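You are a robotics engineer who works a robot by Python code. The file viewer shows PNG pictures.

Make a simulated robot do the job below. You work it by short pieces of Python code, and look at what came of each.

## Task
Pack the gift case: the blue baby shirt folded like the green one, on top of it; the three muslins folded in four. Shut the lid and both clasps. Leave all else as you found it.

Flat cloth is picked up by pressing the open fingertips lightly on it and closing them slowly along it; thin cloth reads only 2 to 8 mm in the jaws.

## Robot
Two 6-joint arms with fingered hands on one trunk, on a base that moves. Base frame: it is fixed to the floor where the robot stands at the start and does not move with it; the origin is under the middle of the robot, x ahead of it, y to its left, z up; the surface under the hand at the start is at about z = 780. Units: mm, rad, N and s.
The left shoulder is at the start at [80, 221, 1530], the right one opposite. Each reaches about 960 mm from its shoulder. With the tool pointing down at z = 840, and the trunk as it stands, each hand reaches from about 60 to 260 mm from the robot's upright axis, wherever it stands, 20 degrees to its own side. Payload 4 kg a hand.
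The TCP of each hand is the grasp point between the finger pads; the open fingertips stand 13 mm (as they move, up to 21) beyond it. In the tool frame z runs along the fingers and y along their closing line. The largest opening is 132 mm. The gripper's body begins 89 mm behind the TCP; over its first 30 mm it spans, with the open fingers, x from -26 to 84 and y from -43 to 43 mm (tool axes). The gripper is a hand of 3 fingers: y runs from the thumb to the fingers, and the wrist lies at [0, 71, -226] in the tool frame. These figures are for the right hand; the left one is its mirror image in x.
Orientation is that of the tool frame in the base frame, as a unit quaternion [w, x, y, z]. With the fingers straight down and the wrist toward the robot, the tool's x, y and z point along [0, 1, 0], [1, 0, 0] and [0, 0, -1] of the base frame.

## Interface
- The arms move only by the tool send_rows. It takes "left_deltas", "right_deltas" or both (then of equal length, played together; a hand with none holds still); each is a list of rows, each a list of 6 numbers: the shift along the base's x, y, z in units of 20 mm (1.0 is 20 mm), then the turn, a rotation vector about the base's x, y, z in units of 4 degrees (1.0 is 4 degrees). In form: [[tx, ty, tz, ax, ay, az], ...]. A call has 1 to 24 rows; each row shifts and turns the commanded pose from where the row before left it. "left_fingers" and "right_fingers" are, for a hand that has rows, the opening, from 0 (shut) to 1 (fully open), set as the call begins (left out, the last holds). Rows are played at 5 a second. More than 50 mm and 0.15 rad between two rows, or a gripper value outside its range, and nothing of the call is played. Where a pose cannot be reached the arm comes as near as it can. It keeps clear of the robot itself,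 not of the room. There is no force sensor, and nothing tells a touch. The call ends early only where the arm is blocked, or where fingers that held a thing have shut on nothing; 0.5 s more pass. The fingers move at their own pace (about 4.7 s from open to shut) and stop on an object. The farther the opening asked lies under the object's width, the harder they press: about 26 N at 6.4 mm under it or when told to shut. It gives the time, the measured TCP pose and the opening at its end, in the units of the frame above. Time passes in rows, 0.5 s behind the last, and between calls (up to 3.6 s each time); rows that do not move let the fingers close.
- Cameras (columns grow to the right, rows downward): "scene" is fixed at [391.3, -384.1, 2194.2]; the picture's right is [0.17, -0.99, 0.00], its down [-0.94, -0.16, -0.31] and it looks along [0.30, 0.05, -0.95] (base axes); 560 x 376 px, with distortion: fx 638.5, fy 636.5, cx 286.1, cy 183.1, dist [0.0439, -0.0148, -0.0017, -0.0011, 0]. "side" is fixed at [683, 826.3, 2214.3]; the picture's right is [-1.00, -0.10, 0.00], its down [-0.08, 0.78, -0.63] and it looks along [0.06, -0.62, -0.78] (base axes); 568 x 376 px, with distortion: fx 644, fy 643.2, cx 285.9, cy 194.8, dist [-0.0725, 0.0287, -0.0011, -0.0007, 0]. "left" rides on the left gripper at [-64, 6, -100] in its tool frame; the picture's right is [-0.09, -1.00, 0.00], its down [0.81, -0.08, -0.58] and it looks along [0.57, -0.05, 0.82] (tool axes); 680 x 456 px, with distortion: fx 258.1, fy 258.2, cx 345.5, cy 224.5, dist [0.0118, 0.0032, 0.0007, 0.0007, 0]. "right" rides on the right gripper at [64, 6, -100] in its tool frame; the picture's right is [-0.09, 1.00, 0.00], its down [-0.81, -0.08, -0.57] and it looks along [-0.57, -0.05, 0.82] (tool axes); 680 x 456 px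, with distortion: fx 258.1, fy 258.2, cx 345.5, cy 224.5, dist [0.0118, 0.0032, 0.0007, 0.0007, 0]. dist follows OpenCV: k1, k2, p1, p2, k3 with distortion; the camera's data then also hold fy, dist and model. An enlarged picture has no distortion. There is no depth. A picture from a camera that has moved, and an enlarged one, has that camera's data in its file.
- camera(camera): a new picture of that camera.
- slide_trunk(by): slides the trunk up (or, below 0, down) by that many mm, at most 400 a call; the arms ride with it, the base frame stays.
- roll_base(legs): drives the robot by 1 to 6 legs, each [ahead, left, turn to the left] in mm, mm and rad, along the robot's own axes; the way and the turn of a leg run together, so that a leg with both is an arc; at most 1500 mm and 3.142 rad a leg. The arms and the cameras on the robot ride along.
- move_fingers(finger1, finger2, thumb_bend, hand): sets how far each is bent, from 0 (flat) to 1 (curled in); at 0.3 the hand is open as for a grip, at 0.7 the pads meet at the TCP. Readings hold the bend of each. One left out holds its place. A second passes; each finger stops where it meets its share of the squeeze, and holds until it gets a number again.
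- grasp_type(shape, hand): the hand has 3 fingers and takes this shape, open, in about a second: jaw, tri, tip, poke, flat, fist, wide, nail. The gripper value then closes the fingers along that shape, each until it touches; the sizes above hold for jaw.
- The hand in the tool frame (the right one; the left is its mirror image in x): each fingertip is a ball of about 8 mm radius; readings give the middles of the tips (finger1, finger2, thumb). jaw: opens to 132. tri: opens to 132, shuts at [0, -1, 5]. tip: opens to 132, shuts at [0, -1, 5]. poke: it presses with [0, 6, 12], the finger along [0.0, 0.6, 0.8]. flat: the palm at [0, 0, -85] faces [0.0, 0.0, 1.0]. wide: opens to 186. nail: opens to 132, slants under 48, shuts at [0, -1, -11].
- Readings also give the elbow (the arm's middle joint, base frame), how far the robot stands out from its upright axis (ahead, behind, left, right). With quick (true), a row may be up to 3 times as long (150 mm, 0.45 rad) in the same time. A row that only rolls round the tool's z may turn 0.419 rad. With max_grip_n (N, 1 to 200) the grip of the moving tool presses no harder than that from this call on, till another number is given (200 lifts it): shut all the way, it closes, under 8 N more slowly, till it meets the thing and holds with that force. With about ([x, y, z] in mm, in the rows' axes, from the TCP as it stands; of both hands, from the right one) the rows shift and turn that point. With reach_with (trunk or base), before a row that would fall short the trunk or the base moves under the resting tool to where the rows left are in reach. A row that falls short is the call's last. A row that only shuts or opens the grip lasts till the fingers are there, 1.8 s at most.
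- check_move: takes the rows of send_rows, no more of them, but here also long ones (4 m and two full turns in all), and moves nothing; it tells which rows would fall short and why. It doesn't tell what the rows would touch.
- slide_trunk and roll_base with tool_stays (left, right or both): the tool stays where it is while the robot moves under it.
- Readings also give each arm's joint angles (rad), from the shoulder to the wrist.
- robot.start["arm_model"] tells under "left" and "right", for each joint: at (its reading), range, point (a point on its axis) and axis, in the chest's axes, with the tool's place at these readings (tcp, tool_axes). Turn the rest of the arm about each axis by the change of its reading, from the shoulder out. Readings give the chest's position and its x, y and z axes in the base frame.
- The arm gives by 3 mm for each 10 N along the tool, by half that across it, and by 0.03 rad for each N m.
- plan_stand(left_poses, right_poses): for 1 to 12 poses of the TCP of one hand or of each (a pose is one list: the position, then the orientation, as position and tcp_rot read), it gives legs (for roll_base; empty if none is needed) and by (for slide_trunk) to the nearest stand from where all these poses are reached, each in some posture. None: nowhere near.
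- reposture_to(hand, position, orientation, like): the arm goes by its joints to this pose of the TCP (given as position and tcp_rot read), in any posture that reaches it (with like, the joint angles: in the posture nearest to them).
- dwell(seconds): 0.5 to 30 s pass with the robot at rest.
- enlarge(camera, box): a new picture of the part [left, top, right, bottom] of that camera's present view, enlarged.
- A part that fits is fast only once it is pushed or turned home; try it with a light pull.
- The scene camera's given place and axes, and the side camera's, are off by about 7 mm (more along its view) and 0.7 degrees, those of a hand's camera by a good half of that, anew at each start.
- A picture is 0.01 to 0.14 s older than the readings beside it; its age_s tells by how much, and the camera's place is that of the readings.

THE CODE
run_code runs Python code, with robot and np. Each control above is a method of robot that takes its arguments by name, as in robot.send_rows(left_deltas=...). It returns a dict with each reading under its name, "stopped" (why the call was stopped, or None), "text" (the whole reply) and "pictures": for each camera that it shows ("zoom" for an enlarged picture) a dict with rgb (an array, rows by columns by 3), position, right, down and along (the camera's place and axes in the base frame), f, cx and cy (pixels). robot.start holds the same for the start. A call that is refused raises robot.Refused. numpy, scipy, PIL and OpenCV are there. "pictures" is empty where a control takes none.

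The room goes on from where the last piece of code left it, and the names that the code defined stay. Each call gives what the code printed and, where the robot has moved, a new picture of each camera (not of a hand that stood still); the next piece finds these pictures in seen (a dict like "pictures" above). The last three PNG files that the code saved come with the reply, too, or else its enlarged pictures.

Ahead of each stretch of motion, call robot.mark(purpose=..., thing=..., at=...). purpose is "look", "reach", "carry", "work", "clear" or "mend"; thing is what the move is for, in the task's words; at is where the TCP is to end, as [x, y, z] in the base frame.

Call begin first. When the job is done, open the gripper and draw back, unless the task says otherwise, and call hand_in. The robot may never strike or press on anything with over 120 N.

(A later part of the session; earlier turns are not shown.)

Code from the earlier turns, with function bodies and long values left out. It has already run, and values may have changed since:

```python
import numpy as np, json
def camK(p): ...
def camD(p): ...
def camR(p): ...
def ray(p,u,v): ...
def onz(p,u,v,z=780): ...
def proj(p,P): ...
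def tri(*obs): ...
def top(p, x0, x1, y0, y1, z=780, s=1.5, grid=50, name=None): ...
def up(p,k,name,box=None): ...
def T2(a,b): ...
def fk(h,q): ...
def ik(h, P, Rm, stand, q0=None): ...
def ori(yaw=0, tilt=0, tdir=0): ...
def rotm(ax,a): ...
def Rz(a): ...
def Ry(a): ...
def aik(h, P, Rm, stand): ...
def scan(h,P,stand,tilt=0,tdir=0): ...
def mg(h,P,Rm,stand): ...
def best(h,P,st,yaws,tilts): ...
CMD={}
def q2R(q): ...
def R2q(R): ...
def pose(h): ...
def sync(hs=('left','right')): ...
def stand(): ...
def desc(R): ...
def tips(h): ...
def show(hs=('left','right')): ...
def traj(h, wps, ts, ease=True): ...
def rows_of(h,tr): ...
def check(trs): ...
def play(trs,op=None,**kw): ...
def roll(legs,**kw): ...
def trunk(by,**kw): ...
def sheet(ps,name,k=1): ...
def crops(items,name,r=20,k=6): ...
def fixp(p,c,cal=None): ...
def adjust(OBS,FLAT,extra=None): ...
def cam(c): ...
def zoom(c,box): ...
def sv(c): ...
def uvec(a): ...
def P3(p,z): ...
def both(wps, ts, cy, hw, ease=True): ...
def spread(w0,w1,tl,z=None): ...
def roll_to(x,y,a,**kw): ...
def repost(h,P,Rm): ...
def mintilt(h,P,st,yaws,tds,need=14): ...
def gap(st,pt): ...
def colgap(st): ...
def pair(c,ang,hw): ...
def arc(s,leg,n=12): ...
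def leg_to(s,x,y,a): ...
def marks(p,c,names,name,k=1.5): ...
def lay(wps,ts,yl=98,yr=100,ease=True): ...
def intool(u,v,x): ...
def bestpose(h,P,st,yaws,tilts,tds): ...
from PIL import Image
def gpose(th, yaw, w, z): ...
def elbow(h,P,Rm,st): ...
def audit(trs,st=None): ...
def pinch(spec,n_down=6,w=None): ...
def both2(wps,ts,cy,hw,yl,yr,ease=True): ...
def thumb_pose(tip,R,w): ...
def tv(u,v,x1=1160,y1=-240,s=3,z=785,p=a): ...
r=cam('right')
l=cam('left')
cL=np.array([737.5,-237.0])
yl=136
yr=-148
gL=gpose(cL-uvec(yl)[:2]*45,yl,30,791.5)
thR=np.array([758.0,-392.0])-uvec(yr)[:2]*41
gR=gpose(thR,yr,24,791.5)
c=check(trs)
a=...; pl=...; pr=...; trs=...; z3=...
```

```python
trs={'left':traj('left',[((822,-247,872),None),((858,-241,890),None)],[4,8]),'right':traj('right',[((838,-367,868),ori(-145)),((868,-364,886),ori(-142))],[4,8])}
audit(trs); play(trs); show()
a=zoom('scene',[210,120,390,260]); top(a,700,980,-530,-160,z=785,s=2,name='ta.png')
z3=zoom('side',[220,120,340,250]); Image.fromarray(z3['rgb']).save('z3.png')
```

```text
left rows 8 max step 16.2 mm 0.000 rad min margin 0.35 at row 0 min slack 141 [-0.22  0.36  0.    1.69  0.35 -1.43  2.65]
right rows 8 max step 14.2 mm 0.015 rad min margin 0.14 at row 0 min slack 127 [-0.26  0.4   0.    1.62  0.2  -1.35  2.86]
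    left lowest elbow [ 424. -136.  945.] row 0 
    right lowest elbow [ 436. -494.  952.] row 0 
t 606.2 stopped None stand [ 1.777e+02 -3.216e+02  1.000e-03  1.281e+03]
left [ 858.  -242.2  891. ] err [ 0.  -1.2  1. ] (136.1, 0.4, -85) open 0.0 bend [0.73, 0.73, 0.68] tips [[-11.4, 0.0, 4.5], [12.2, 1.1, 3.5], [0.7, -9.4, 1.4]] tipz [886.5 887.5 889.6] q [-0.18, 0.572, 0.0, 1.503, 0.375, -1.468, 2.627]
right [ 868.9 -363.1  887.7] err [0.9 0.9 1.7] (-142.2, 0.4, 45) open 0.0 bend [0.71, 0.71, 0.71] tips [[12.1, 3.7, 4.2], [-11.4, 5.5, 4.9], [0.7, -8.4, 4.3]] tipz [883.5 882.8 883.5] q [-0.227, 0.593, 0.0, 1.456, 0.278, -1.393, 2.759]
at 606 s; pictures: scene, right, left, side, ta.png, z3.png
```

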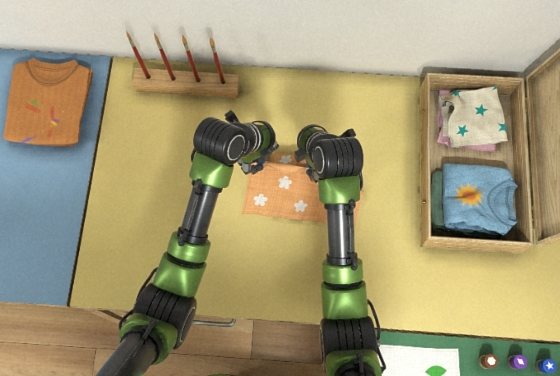

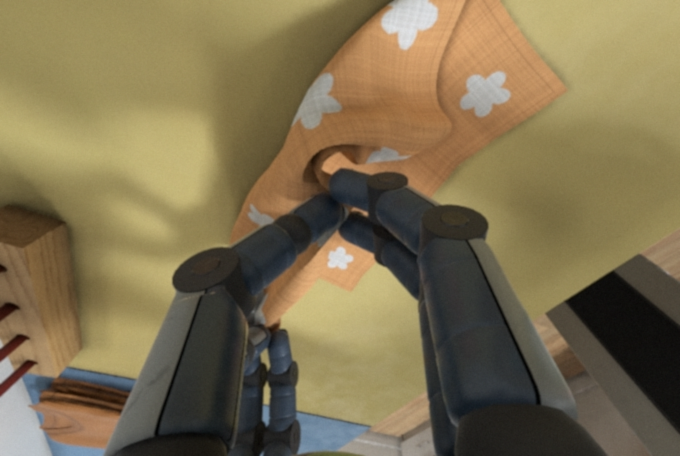

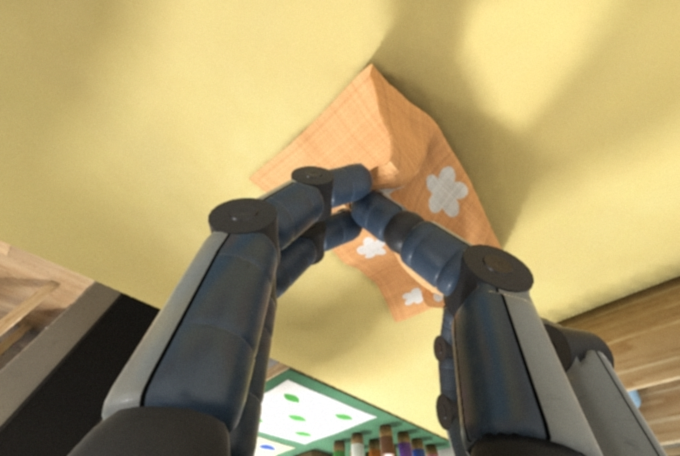

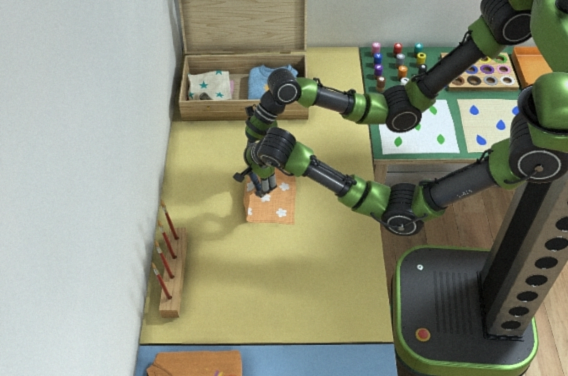

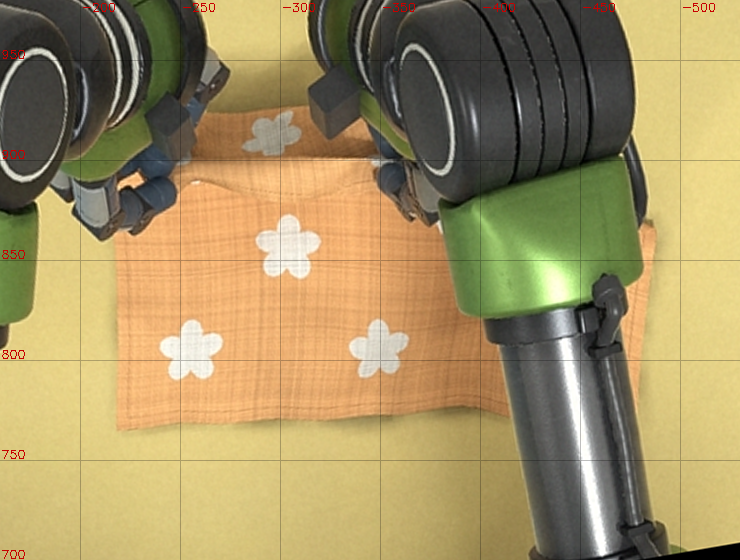

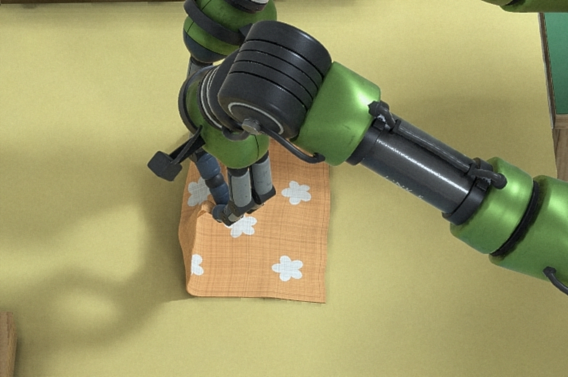

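```python
z2=zoom('right',[280,0,600,230]); z1=zoom('left',[330,220,470,335])
r=cam('right')
for uv in [(567,88),(440,105),(453,132),(385,153),(465,2),(410,20),(485,93)]: print(uv,[onz(r,*uv,z).round(0) for z in (783,800,820)])
```

```text
(567, 88) [array([ 759., -478.,  783.]), array([ 771., -473.,  800.]), array([ 785., -468.,  820.])]
(440, 105) [array([ 825., -424.,  783.]), array([ 832., -424.,  800.]), array([ 839., -423.,  820.])]
(453, 132) [array([ 803., -416.,  783.]), array([ 812., -416.,  800.]), array([ 821., -416.,  820.])]
(385, 153) [array([ 837., -375.,  783.]), array([ 842., -379.,  800.]), array([ 849., -383.,  820.])]
(465, 2) [array([ 853., -473.,  783.]), array([ 857., -468.,  800.]), array([ 862., -463.,  820.])]
(410, 20) [array([ 875., -449.,  783.]), array([ 877., -447.,  800.]), array([ 880., -444.,  820.])]
(485, 93) [array([ 804., -447.,  783.]), array([ 812., -444.,  800.]), array([ 822., -442.,  820.])]
at 606 s; pictures: 854_zoom.png, 855_zoom.png
```

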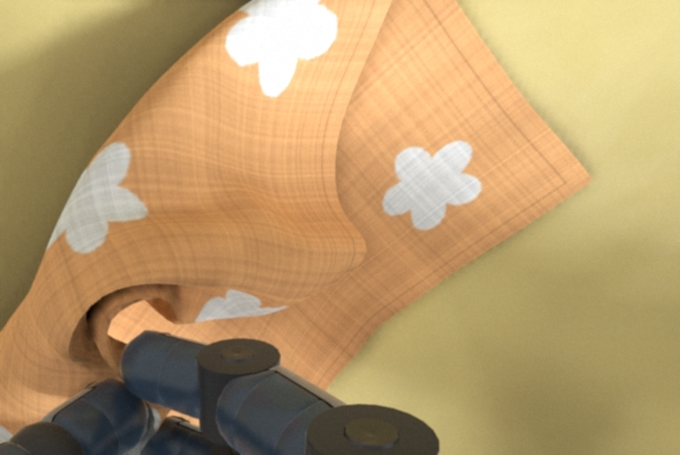

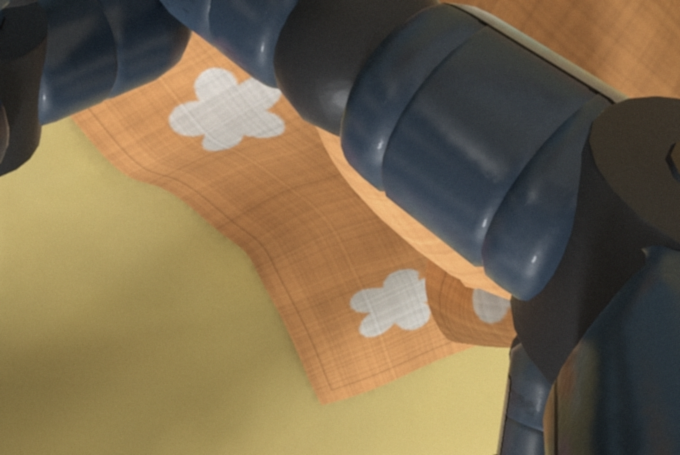

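```python
robot.mark(purpose='work',thing='orange muslin',at=[795,-365,803])
WL=[(836,-243,868),(808,-243,845),(787,-241,826),(782,-237,808)]
WR=[(846,-368,866),(820,-370,845),(799,-368,827),(794,-363,810)]
ts=[3,6,9,12]
trs={'left':traj('left',[(p,None) for p in WL],ts),'right':traj('right',[(p,None) for p in WR],ts)}
audit(trs); play(trs); show()
a=zoom('scene',[210,130,390,260]); top(a,700,980,-530,-160,z=785,s=2,name='ta.png')
z3=zoom('side',[230,130,340,250]); Image.fromarray(z3['rgb']).save('z3.png')
```

```text
left rows 12 max step 13.8 mm 0.000 rad min margin 0.38 at row 6 min slack 143 [-0.19  0.38  0.    1.65  0.37 -1.42  2.62]
right rows 12 max step 12.6 mm 0.000 rad min margin 0.23 at row 11 min slack 129 [-0.27  0.35  0.    1.6   0.26 -1.29  2.77]
    left lowest elbow [ 407. -128.  936.] row 11 
    right lowest elbow [ 419. -497.  943.] row 11 
t 609.1 stopped None stand [ 1.777e+02 -3.216e+02  1.000e-03  1.281e+03]
left [ 781.4 -238.   808.5] err [-0.6 -1.   0.5] (136.1, 0.4, -85) open 0.0 bend [0.73, 0.73, 0.68] tips [[-11.4, 0.0, 4.5], [12.2, 1.1, 3.5], [0.7, -9.4, 1.4]] tipz [804.  805.  807.1] q [-0.197, 0.305, 0.0, 1.674, 0.372, -1.372, 2.608]
right [ 794.2 -361.6  811.7] err [0.2 1.4 1.7] (-142.3, 0.5, 50) open 0.0 bend [0.71, 0.71, 0.71] tips [[12.1, 3.7, 4.2], [-11.4, 5.5, 4.9], [0.7, -8.4, 4.3]] tipz [807.4 806.8 807.5] q [-0.265, 0.34, 0.0, 1.628, 0.258, -1.307, 2.772]
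at 609 s; pictures: scene, right, left, side, ta.png, z3.png
```

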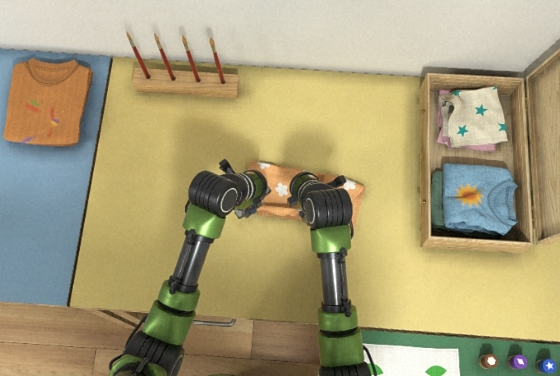

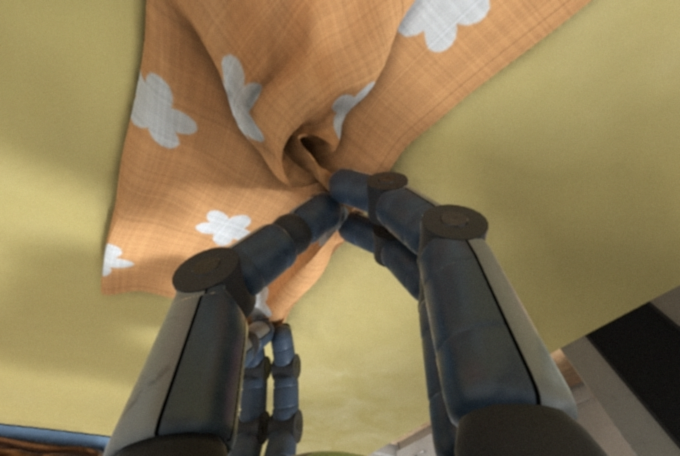

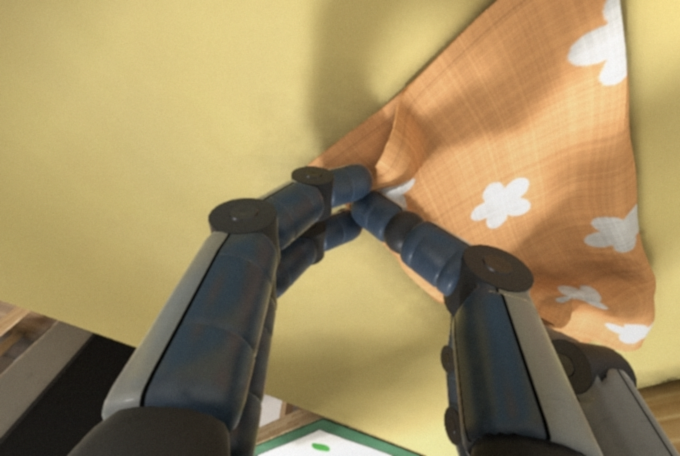

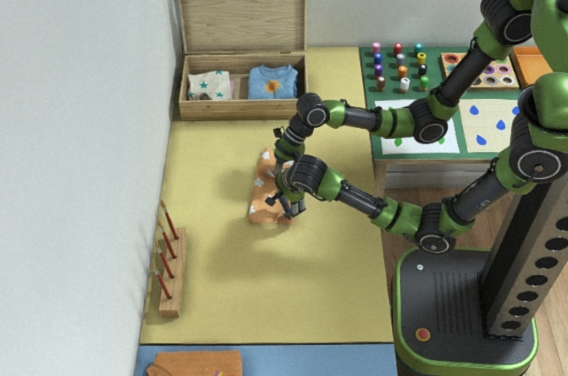

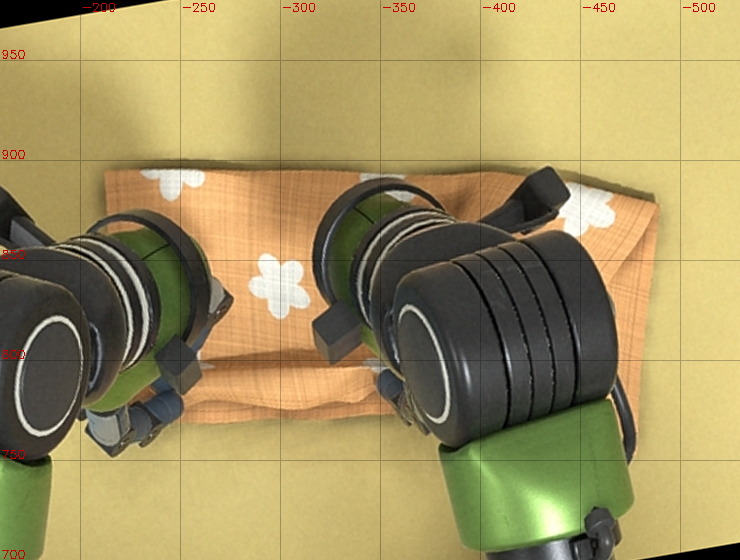

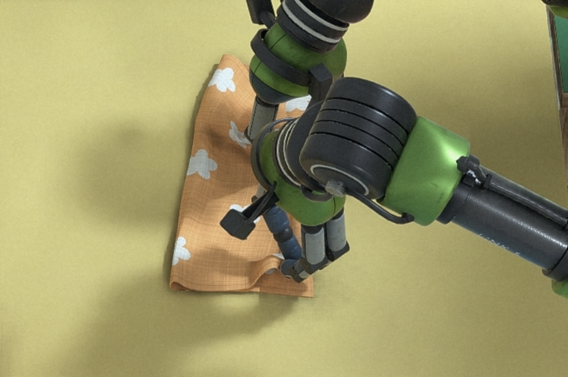

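```python
robot.mark(purpose='mend',thing='orange muslin',at=[945,-365,845])
WL=[(815,-240,855),(875,-240,888),(935,-240,862),(955,-240,835)]
WR=[(822,-364,853),(880,-364,885),(938,-364,862),(957,-364,835)]
ts=[3,7,11,14]
trs={'left':traj('left',[(p,ori(136,t)) for p,t in zip(WL,(0,3,8,10))],ts),'right':traj('right',[(p,ori(-140,t)) for p,t in zip(WR,(0,3,8,10))],ts)}
audit(trs); c=check(trs)
if 'every row is in reach' in c['text']:
    play(trs)
    pl=CMD['left'][0]; pr=CMD['right'][0]
    trs={'left':traj('left',[(pl+[0,0,2],None),(pl+[0,0,8],None)],[4,6],ease=False),'right':traj('right',[(pr+[0,0,2],None),(pr+[0,0,8],None)],[4,6],ease=False)}
    play(trs,op={'left':30,'right':30})
    trs={'left':traj('left',[((935,-236,880),ori(136,7)),((850,-205,895),ori(135,2)),((785,-195,870),ori(134))],[4,9,14]),
         'right':traj('right',[((937,-372,880),ori(-139,7)),((850,-450,895),ori(-136,2)),((780,-495,870),ori(-134))],[4,9,14])}
    audit(trs); play(trs); show()
    a=zoom('scene',[210,90,390,260]); top(a,700,1060,-530,-160,z=782,s=2,name='ta.png')
```

```text
left rows 14 max step 21.6 mm 0.023 rad min margin 0.38 at row 2 min slack 64 [-0.18  0.42  0.    1.62  0.37 -1.44  2.62]
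right rows 14 max step 19.3 mm 0.023 rad min margin 0.24 at row 0 min slack 59 [-0.27  0.37  0.    1.6   0.26 -1.31  2.76]
    left lowest elbow [ 414. -129.  939.] row 0 
    right lowest elbow [ 425. -496.  946.] row 0 
every row is in reach
left fingertips at the last pose, as now bent (base frame): [[964.0, -232.0, 832.0], [947.0, -248.0, 830.0], [962.0, -247.0, 835.0]]
right fingertips at the last pose, as now bent (base frame): [[963.0, -375.0, 832.0], [946.0, -358.0, 829.0], [964.0, -359.0, 834.0]]
left rows 14 max step 23.2 mm 0.019 rad min margin 0.44 at row 11 min slack 69 [-0.09  0.42  0.    1.72  0.43 -1.56  2.56]
right rows 14 max step 30.3 mm 0.022 rad min margin 0.40 at row 13 min slack 63 [ 0.01  0.35  0.    1.79  0.49 -1.61  2.48]
    left lowest elbow [ 428. -116.  945.] row 13 
    right lowest elbow [ 423. -543.  942.] row 13 
t 618.1 stopped None stand [ 1.777e+02 -3.216e+02  1.000e-03  1.281e+03]
left [ 785.  -195.8  871.2] err [-0.  -0.8  1.2] (134.0, 0.5, -41) open 30.1 bend [0.61, 0.61, 0.61] tips [[-11.1, 23.1, 5.1], [12.4, 23.3, 5.5], [0.6, -24.0, 3.2]] tipz [865.9 865.5 868.2] q [-0.105, 0.361, 0.0, 1.785, 0.433, -1.566, 2.567]
right [ 780.6 -494.7  872.2] err [0.6 0.3 2.2] (-134.4, 0.3, 23) open 30.1 bend [0.61, 0.61, 0.61] tips [[12.6, 23.7, 5.1], [-11.7, 23.1, 4.6], [0.5, -23.9, 3.3]] tipz [867.  867.5 869. ] q [0.023, 0.34, 0.0, 1.82, 0.489, -1.623, 2.491]
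at 618 s; pictures: scene, right, left, side, ta.png
```

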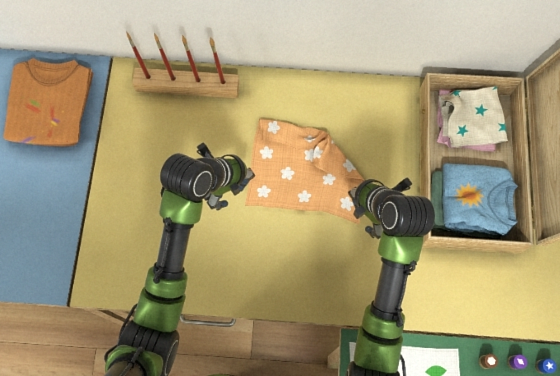

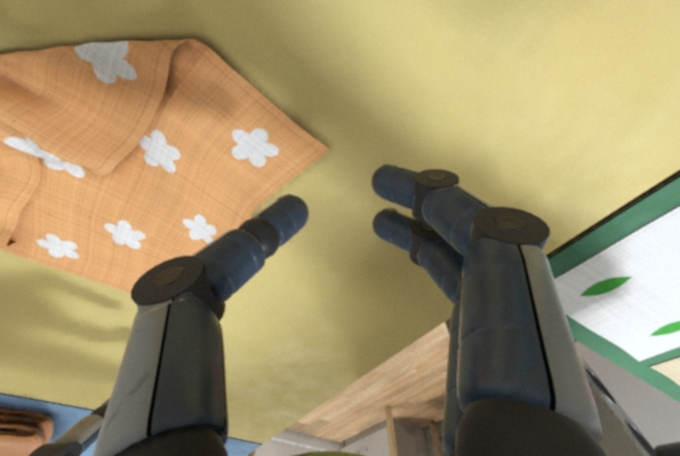

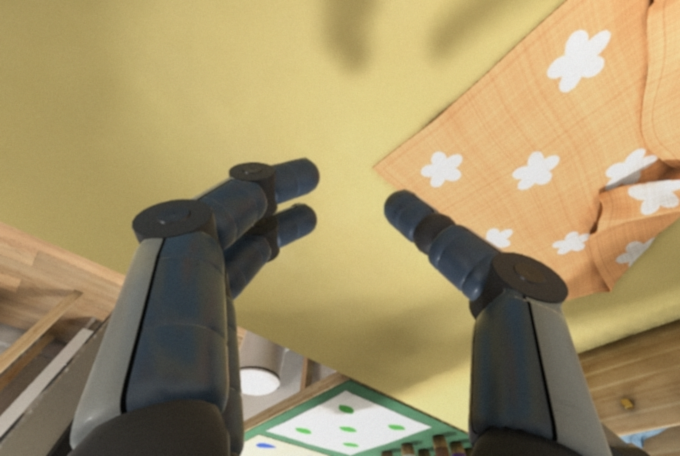

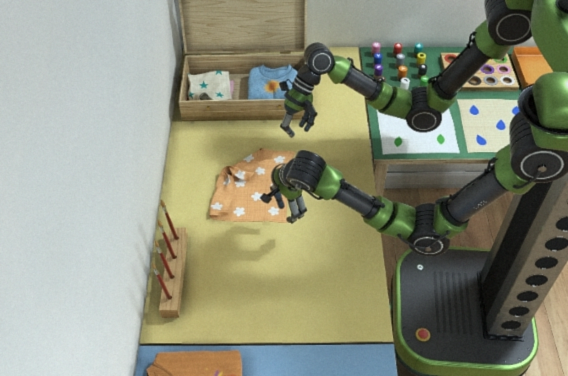

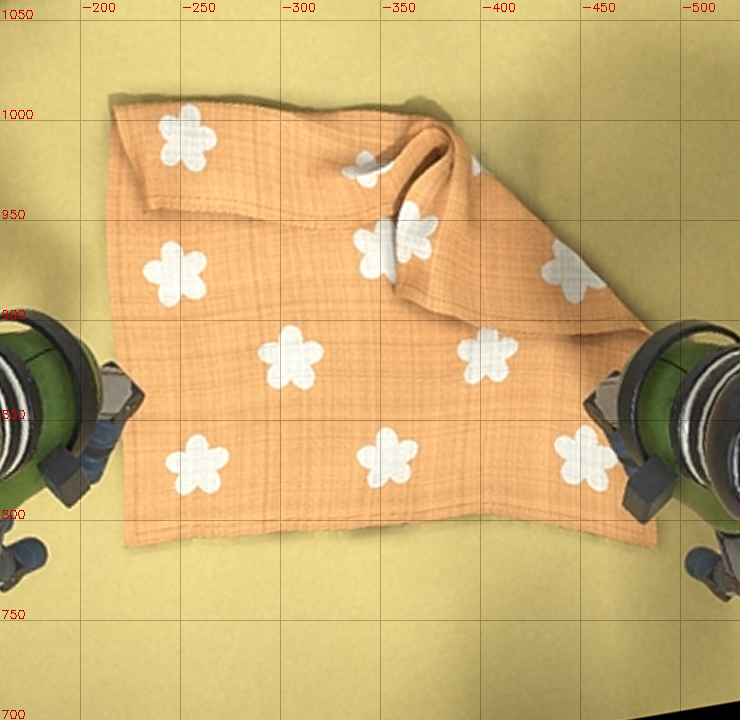

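```python
print(onz(seen['left'],373,166,781).round(1), onz(seen['right'],329,149,781).round(1))
cL=np.array([786.0,-222.5]); cR=np.array([786.5,-488.0]); yl,yr=136,-135
RL=ori(yl,2.5,yl); RR=ori(yr,2.5,yr)
gL=gpose(cL-uvec(yl)[:2]*44,yl,30,791.2); gR=gpose(cR-uvec(yr)[:2]*44,yr,30,790.4); print(gL,gR)
robot.mark(purpose='reach',thing='orange muslin',at=gR.round(0).tolist())
trs={'left':traj('left',[(gL+[0,0,24],RL)],[6]),'right':traj('right',[(gR+[0,0,24],RR)],[6])}
audit(trs); play(trs); show()
pinch({'left':(gL,RL,-uvec(yl)*10),'right':(gR,RR,-uvec(yr)*10)},n_down=5)
robot.mark(purpose='carry',thing='orange muslin',at=[700,-445,1062])
pl=CMD['left'][0]; pr=CMD['right'][0]
trs={'left':traj('left',[(pl+[0,2,48],ori(yl))],[5]),'right':traj('right',[(pr+[0,-2,48],ori(yr))],[5])}
play(trs); show()
z1=zoom('left',[270,110,480,270]); z2=zoom('right',[210,110,420,270])
```

```text
[ 793.4 -221.5  781. ] [ 790.7 -486.6  781. ]
[ 800.74646591 -236.74049659  791.2       ] [ 800.99568901 -473.50431099  790.4       ]
left rows 6 max step 14.1 mm 0.011 rad min margin 0.40 at row 5 min slack 161 [-0.19  0.38  0.    1.57  0.35 -1.4   2.6 ]
right rows 6 max step 12.6 mm 0.009 rad min margin 0.41 at row 0 min slack 167 [ 0.    0.35  0.    1.78  0.48 -1.59  2.48]
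    left lowest elbow [ 428. -118.  945.] row 0 
    right lowest elbow [ 423. -542.  942.] row 0 
t 620.0 stopped None stand [ 1.777e+02 -3.216e+02  1.000e-03  1.281e+03]
left [ 800.3 -237.7  815.4] err [-0.4 -1.   0.2] (135.8, 2.2, 138) open 30.1 bend [0.61, 0.61, 0.61] tips [[-11.1, 23.1, 5.1], [12.4, 23.3, 5.5], [0.6, -24.0, 3.2]] tipz [811.2 810.8 811.3] q [-0.201, 0.38, 0.0, 1.59, 0.346, -1.403, 2.608]
right [ 801.4 -473.6  816.3] err [ 0.4 -0.1  1.9] (-135.3, 1.9, -134) open 30.1 bend [0.61, 0.61, 0.61] tips [[12.6, 23.7, 5.1], [-11.7, 23.1, 4.6], [0.5, -23.9, 3.3]] tipz [812.  812.4 812.2] q [-0.035, 0.353, 0.0, 1.635, 0.431, -1.471, 2.473]
left rows 5 max step 6.2 mm 0.000 rad min margin 0.41 at row 0 min slack 150 [-0.19  0.38  0.    1.57  0.35 -1.39  2.6 ]
right rows 5 max step 6.2 mm 0.000 rad min margin 0.54 at row 0 min slack 156 [-0.05  0.36  0.    1.6   0.43 -1.45  2.47]
    left lowest elbow [ 427. -132.  946.] row 4 
    right lowest elbow [ 423. -534.  942.] row 4 
t 621.7 stopped None stand [ 1.7770e+02 -3.2160e+02  1.0000e-03  1.2811e+03]
left [ 800.6 -238.1  795.4] err [-0.1 -1.4  4.2] (135.8, 1.7, 136) open 30.4 bend [0.61, 0.61, 0.61] tips [[-11.1, 23.1, 5.1], [12.4, 23.3, 5.5], [-0.2, -23.1, 4.2]] tipz [791.  790.6 790.5] q [-0.201, 0.365, 0.0, 1.55, 0.354, -1.342, 2.587]
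right [ 801.1 -473.7  794.9] err [ 0.1 -0.2  4.5] (-135.3, 1.9, -130) open 31.0 bend [0.61, 0.61, 0.6] tips [[12.6, 23.7, 5.1], [-11.7, 23.1, 4.6], [0.5, -23.9, 3.3]] tipz [790.6 791.  790.8] q [-0.035, 0.337, 0.0, 1.59, 0.433, -1.415, 2.447]
t 624.0 stopped None stand [ 1.777e+02 -3.216e+02  1.000e-03  1.281e+03]
left [ 807.9 -244.6  794.9] err [-0.  -0.9  3.7] (135.9, 2.0, 137) open 0.0 bend [0.71, 0.73, 0.71] tips [[-12.7, 5.3, 6.0], [12.5, -0.6, 4.5], [0.6, -3.2, 1.8]] tipz [789.1 790.4 793. ] q [-0.211, 0.389, 0.0, 1.513, 0.346, -1.332, 2.594]
right [ 807.6 -466.7  793. ] err [-0.5 -0.3  2.6] (-135.4, 2.3, -130) open 0.0 bend [0.73, 0.73, 0.74] tips [[12.1, 0.8, 3.7], [-12.2, -0.2, 2.6], [-0.5, 0.5, 1.3]] tipz [789.4 790.4 791.7] q [-0.052, 0.356, 0.0, 1.559, 0.419, -1.401, 2.457]
t 625.6 stopped None stand [ 1.777e+02 -3.216e+02  1.000e-03  1.281e+03]
left [ 807.1 -242.7  840. ] err [-0.8 -1.   0.8] (135.8, 0.3, -131) open 0.0 bend [0.72, 0.73, 0.72] tips [[-12.1, 3.3, 5.9], [11.9, -1.0, 3.8], [0.5, -1.8, 1.5]] tipz [834.  836.3 838.5] q [-0.197, 0.4, 0.0, 1.628, 0.367, -1.424, 2.623]
right [ 808.7 -468.3  839.8] err [0.6 0.1 1.4] (-135.3, 0.3, 94) open 0.0 bend [0.72, 0.73, 0.72] tips [[11.5, 1.5, 5.2], [-11.6, 1.3, 4.3], [-0.2, -0.5, 0.4]] tipz [834.6 835.5 839.4] q [-0.033, 0.375, 0.0, 1.665, 0.454, -1.492, 2.494]
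at 626 s; pictures: scene, right, left, side, 871_zoom.png, 872_zoom.png
```

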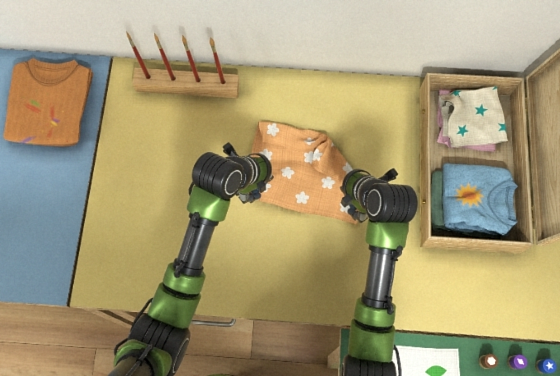

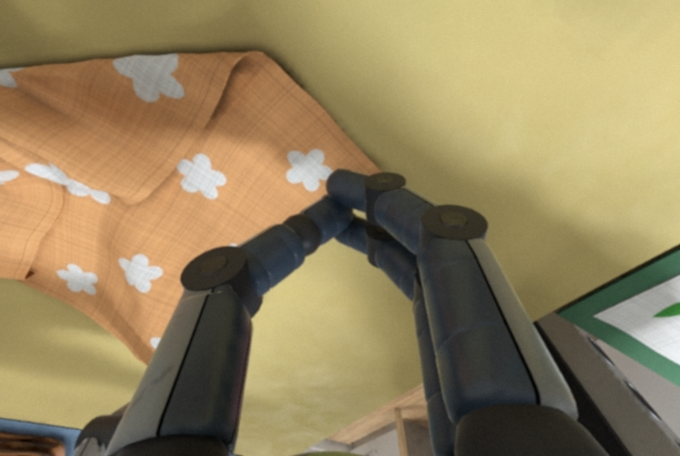

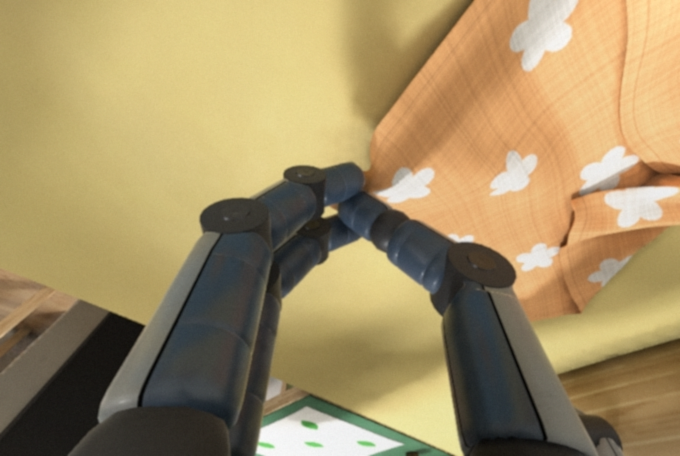

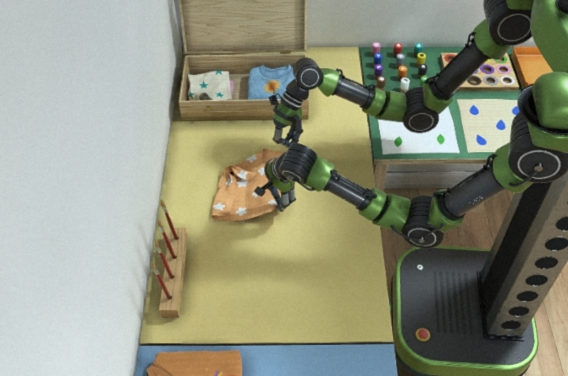

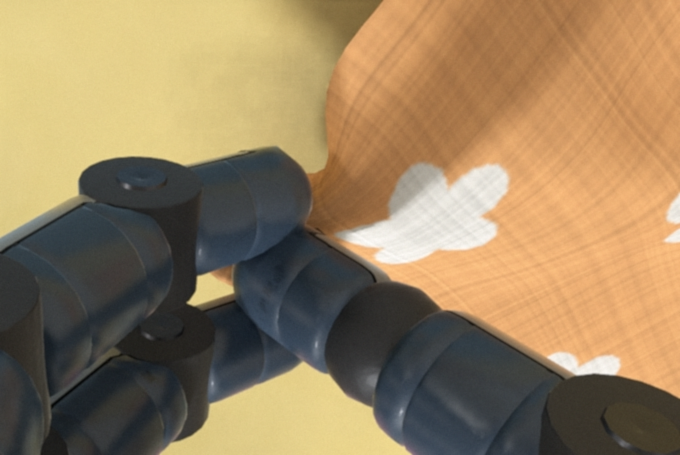

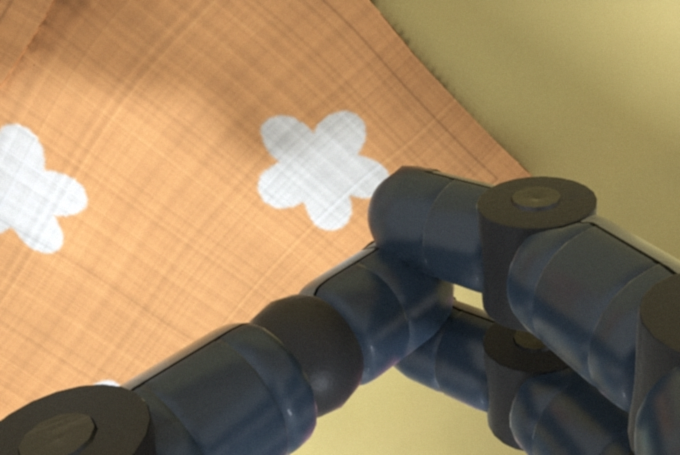

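```python
for uv in [(375,0),(530,175),(323,168),(372,245)]: print(uv,onz(z2,*uv,781).round(1))
a=zoom('scene',[290,160,400,240]); top(a,740,900,-530,-370,z=782,s=4,grid=25,name='ta.png')
b=zoom('side',[250,120,330,180]); top(b,740,900,-530,-370,z=782,s=4,grid=25,name='tb.png')
```

```text
(375, 0) [ 836.4 -489.6  781. ]
(530, 175) [ 786.7 -482.3  781. ]
(323, 168) [ 824.1 -453.7  781. ]
(372, 245) [ 803.6 -444.9  781. ]
at 626 s; pictures: ta.png, tb.png
```

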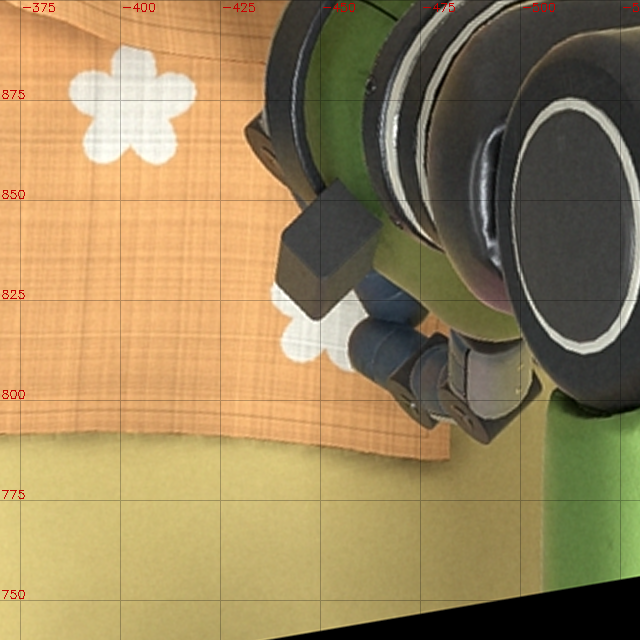

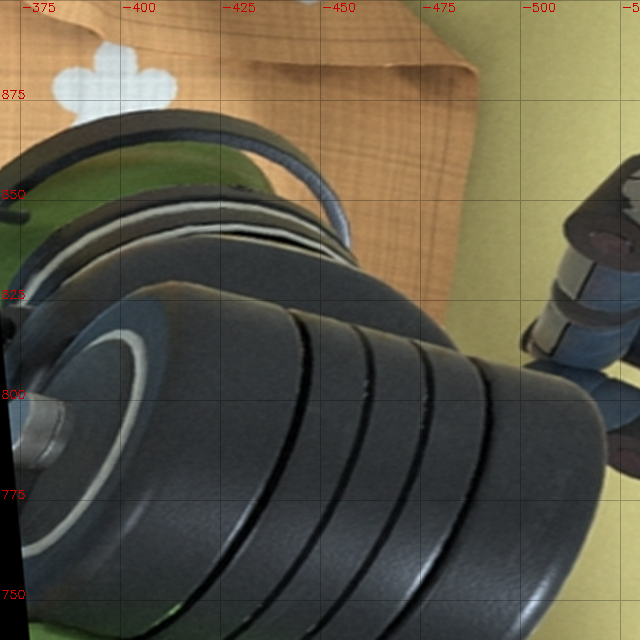

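```python
cR=np.array([784.0,-482.0]); yr=-140; RR=ori(yr,1.5,yr)
gR=gpose(cR-uvec(yr)[:2]*55,yr,34,790.6); print(gR)
robot.mark(purpose='mend',thing='orange muslin',at=gR.round(0).tolist())
trs={'right':traj('right',[(gR+[0,0,24],RR)],[7])}
play(trs,op={'right':34}); show(['right'])
pinch({'right':(gR,RR,-uvec(yr)*9)},n_down=5)
robot.mark(purpose='carry',thing='orange muslin',at=[700,-445,1062])
trs={'right':traj('right',[((810,-463,839),ori(-137))],[5])}
play(trs); show()
z2=zoom('right',[210,110,420,270])
```

```text
[ 806.59831107 -463.03776551  790.6       ]
t 627.7 stopped None stand [ 1.777e+02 -3.216e+02  1.000e-03  1.281e+03]
right [ 806.9 -463.1  816. ] err [ 0.3 -0.1  1.4] (-140.2, 1.2, -137) open 33.0 bend [0.6, 0.59, 0.6] tips [[11.2, 24.8, 5.6], [-12.2, 25.1, 6.2], [0.0, -25.7, 3.8]] tipz [810.9 810.3 811.6] q [-0.061, 0.351, 0.0, 1.634, 0.382, -1.415, 2.564]
right rows 5 max step 6.2 mm 0.000 rad min margin 0.44 at row 0 min slack 156 [-0.07  0.36  0.    1.6   0.38 -1.39  2.56]
    right lowest elbow [ 422. -530.  942.] row 4 
t 629.0 stopped None stand [ 1.7770e+02 -3.2160e+02  1.0000e-03  1.2811e+03]
right [ 807.5 -462.5  795.1] err [0.9 0.5 4.5] (-140.1, 0.8, -131) open 33.3 bend [0.6, 0.59, 0.6] tips [[11.2, 24.8, 5.6], [-12.2, 25.1, 6.2], [0.0, -25.7, 3.8]] tipz [789.9 789.2 790.9] q [-0.059, 0.335, 0.0, 1.592, 0.389, -1.358, 2.539]
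t 631.2 stopped None stand [ 1.777e+02 -3.216e+02  1.000e-03  1.281e+03]
right [ 814.7 -456.6  794.9] err [1.2 0.7 4.3] (-140.2, 0.8, -123) open 0.0 bend [0.72, 0.72, 0.71] tips [[11.9, 3.5, 6.0], [-12.0, 1.4, 5.2], [-0.4, -7.9, 3.4]] tipz [789.  789.7 791.4] q [-0.072, 0.354, 0.0, 1.562, 0.384, -1.344, 2.546]
t 632.7 stopped None stand [ 1.777e+02 -3.216e+02  1.000e-03  1.281e+03]
left [ 807.  -242.7  839.8] err [-0.9 -1.   0.6] (135.8, 0.3, -131) open 0.0 bend [0.72, 0.73, 0.72] tips [[-11.4, 3.4, 4.9], [11.9, -1.0, 3.8], [0.5, -1.8, 1.5]] tipz [834.8 836.1 838.3] q [-0.197, 0.4, 0.0, 1.627, 0.367, -1.424, 2.623]
right [ 810.9 -462.7  840.5] err [0.9 0.3 1.5] (-137.4, 0.3, 3) open 0.0 bend [0.72, 0.72, 0.71] tips [[11.9, 3.5, 6.0], [-12.0, 1.4, 5.2], [-0.4, -7.9, 3.4]] tipz [834.5 835.3 837.1] q [-0.049, 0.375, 0.0, 1.669, 0.422, -1.47, 2.534]
at 633 s; pictures: scene, right, side, 880_zoom.png
```

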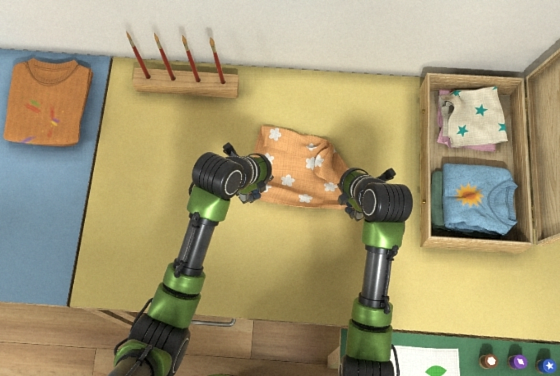

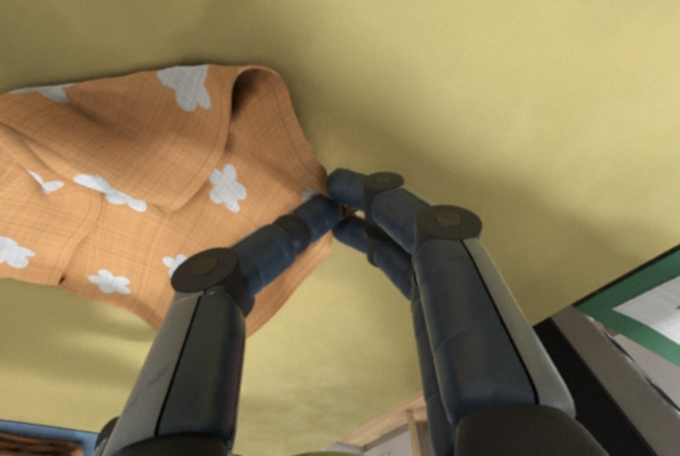

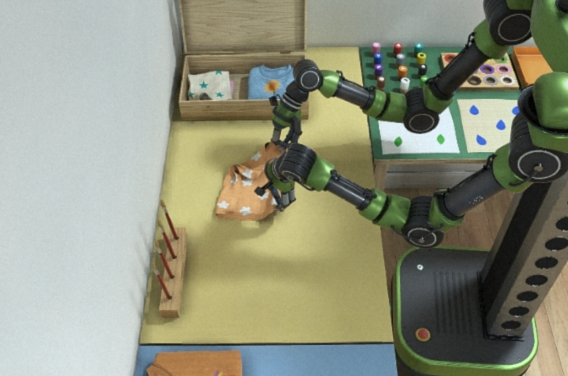

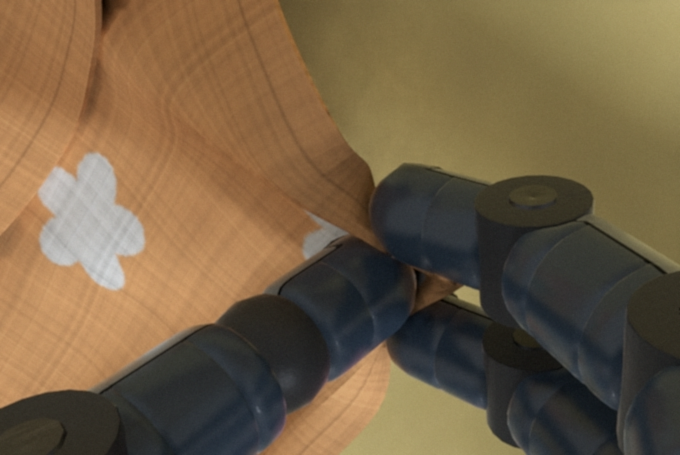

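```python
trs={'left':traj('left',[((815,-236,940),ori(135,4)),((785,-225,1040),ori(134,11)),((735,-219,1068),ori(133,16)),((695,-217,1066),ori(132,18))],[5,11,15,19]),
     'right':traj('right',[((817,-460,938),ori(-136,4)),((785,-452,1035),ori(-136,11)),((735,-447,1061),ori(-135,16)),((695,-445,1058),ori(-135,18))],[5,11,15,19])}
audit(trs); c=check(trs)
if 'every row is in reach' in c['text']:
    play(trs); robot.dwell(seconds=1.0); show()
    z3=zoom('left',[270,100,450,240]); z4=zoom('right',[250,50,440,220]); z5=zoom('side',[270,70,360,230])
```

```text
left rows 19 max step 22.5 mm 0.023 rad min margin 0.10 at row 18 min slack 174 [-0.2   0.41  0.    2.41  0.37 -1.91  2.71]
right rows 19 max step 22.2 mm 0.023 rad min margin 0.12 at row 17 min slack 180 [-0.14  0.39  0.    2.41  0.38 -1.89  2.71]
    left lowest elbow [ 440. -137.  953.] row 18 
    right lowest elbow [ 431. -517.  947.] row 18 
every row is in reach
left fingertips at the last pose, as now bent (base frame): [[703.0, -207.0, 1064.0], [688.0, -226.0, 1060.0], [696.0, -219.0, 1065.0]]
right fingertips at the last pose, as now bent (base frame): [[704.0, -455.0, 1055.0], [688.0, -437.0, 1051.0], [702.0, -439.0, 1057.0]]
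t 637.1 stopped None stand [ 1.777e+02 -3.216e+02  1.000e-03  1.281e+03]
left [ 695.1 -217.9 1066.2] err [ 0.1 -0.9  0.2] (131.9, 17.9, -1) open 0.0 bend [0.72, 0.74, 0.72] tips [[-12.4, 3.4, 6.2], [11.9, -1.0, 3.8], [0.5, -1.8, 1.5]] tipz [1062.4 1060.1 1065. ] q [-0.215, 0.415, 0.0, 2.416, 0.367, -1.92, 2.719]
right [ 695.9 -444.6 1059.5] err [0.9 0.4 1.5] (-135.2, 17.9, 1) open 0.0 bend [0.72, 0.72, 0.71] tips [[11.9, 3.5, 6.0], [-12.0, 1.4, 5.2], [-0.1, -8.4, 3.4]] tipz [1055.6 1051.7 1058.1] q [-0.129, 0.379, 0.0, 2.443, 0.393, -1.904, 2.724]
at 638 s; pictures: scene, right, left, side, 885_zoom.png, 886_zoom.png, 887_zoom.png
```

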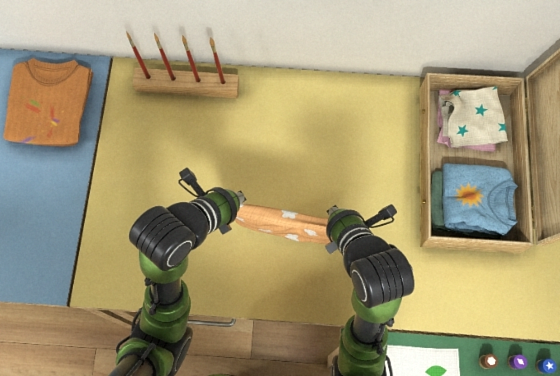

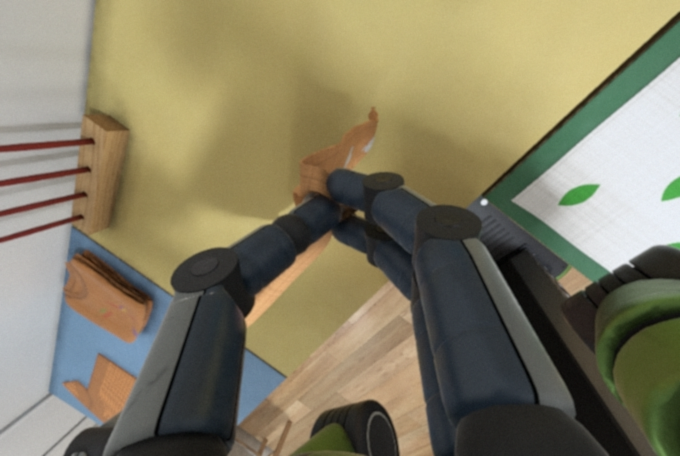

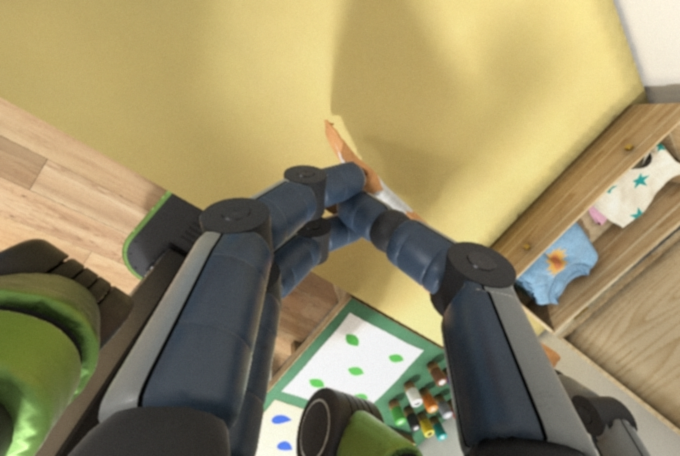

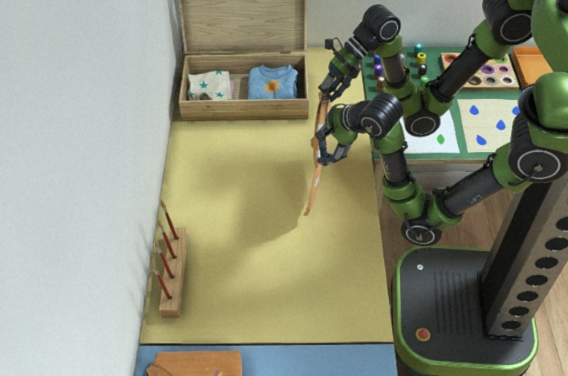

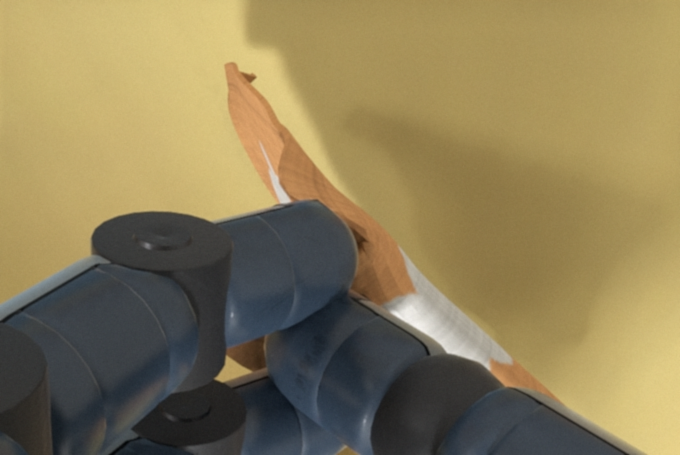

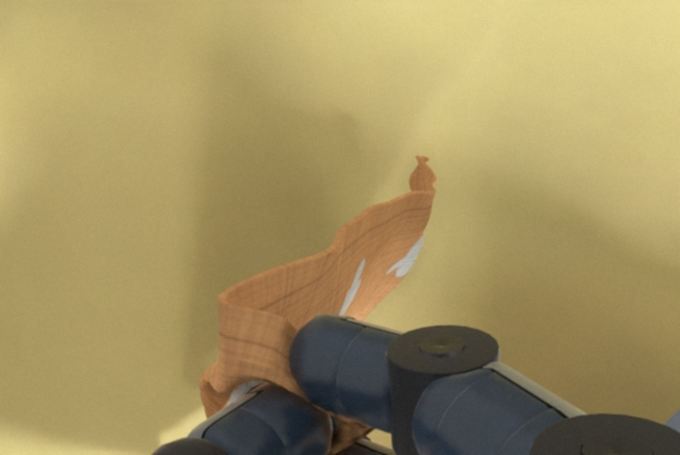

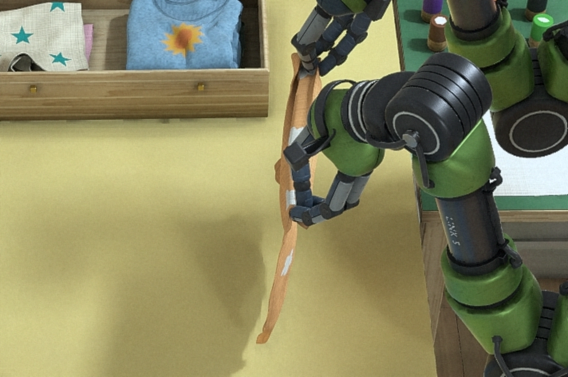

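```python
print('L',tri((z5,262,342),(z3,232,66)),'shadow',onz(z3,247,42,780).round(0),'R',onz(z4,422,158,800).round(0),'shadow',onz(z4,350,118,780).round(0))
print(tri((z5,276,172),(z4,422,158)))
z3=zoom('left',[270,100,450,240]); z4=zoom('right',[250,50,440,220]); z5=zoom('side',[270,70,360,230])
```

```text
L (array([ 737.3, -215.3,  826.4]), [1.9, 1.9]) shadow [ 756. -219.  780.] R [ 742. -466.  800.] shadow [ 785. -454.  780.]
(array([ 737.7, -469.3,  841.2]), [0.1, 0.1])
at 639 s; pictures: 889_zoom.png, 890_zoom.png, 891_zoom.png
```

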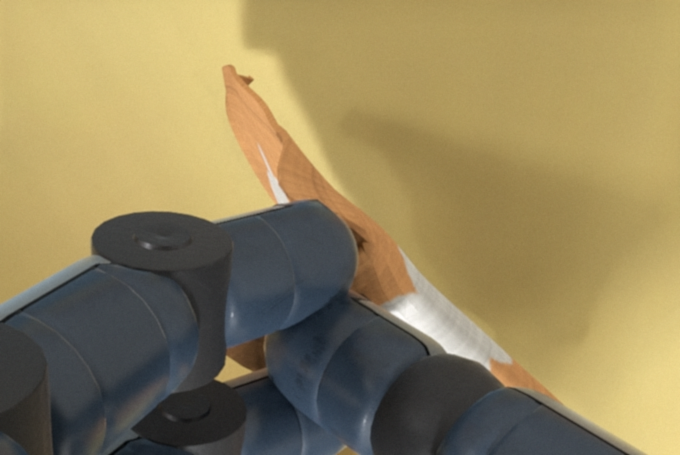

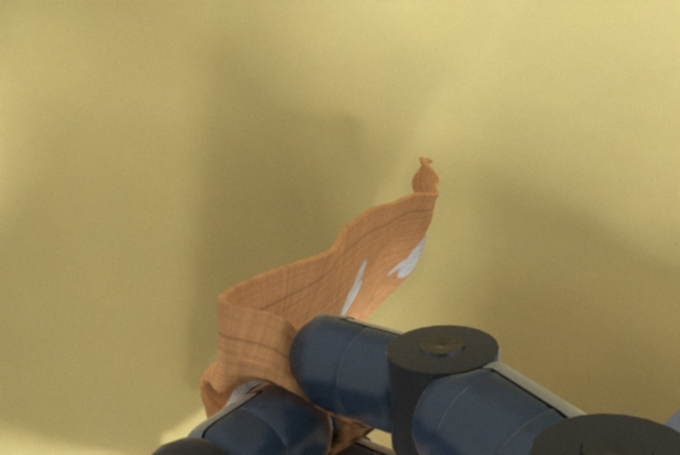

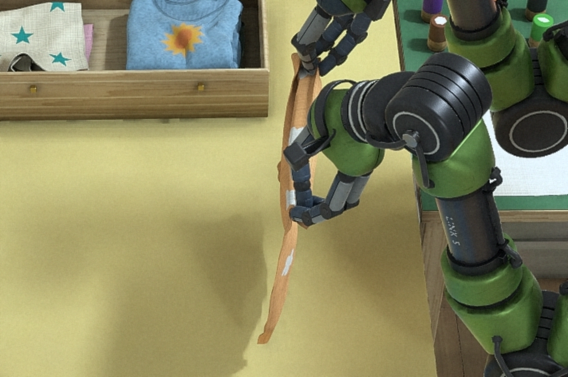

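```python
robot.mark(purpose='work',thing='orange muslin',at=[885,-445,895])
wl=[(716,1046,15),(762,1030,10),(800,1004,5),(884,914,0)]; dz=[-17,-21,-21,-20]
ts=[3,7,11,19]
trs={'left':traj('left',[((x,-217,z),ori(133,t)) for x,z,t in wl],ts),
     'right':traj('right',[((x,-445,z+d),ori(-135,t)) for (x,z,t),d in zip(wl,dz)],ts)}
audit(trs); play(trs); show()
a=zoom('scene',[200,120,390,270]); top(a,660,980,-530,-160,z=782,s=2,name='ta.png')
z3=zoom('side',[220,120,340,250]); Image.fromarray(z3['rgb']).save('z3.png')
```

```text
left rows 19 max step 18.4 mm 0.023 rad min margin 0.11 at row 0 min slack 123 [-0.2   0.41  0.    2.4   0.37 -1.9   2.71]
right rows 19 max step 18.3 mm 0.023 rad min margin 0.14 at row 0 min slack 122 [-0.14  0.37  0.    2.41  0.38 -1.87  2.71]
    left lowest elbow [ 439. -135.  952.] row 1 
    right lowest elbow [ 425. -519.  944.] row 2 
t 643.3 stopped None stand [ 1.777e+02 -3.216e+02  1.000e-03  1.281e+03]
left [ 884.  -217.7  914.3] err [ 0.  -0.7  0.3] (132.8, 0.3, -114) open 0.0 bend [0.72, 0.74, 0.72] tips [[-12.4, 3.4, 6.2], [11.9, -1.0, 3.8], [0.5, -1.8, 1.5]] tipz [908.  910.6 912.8] q [-0.124, 0.663, 0.0, 1.417, 0.435, -1.515, 2.541]
right [ 885.2 -444.4  895.7] err [1.2 0.6 1.7] (-135.2, 0.1, 157) open 0.0 bend [0.72, 0.72, 0.71] tips [[11.9, 3.5, 6.0], [-12.0, 1.4, 5.2], [-0.1, -8.4, 3.4]] tipz [889.7 890.5 892.3] q [-0.07, 0.627, 0.0, 1.424, 0.433, -1.487, 2.525]
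at 643 s; pictures: scene, right, left, side, ta.png, z3.png
```

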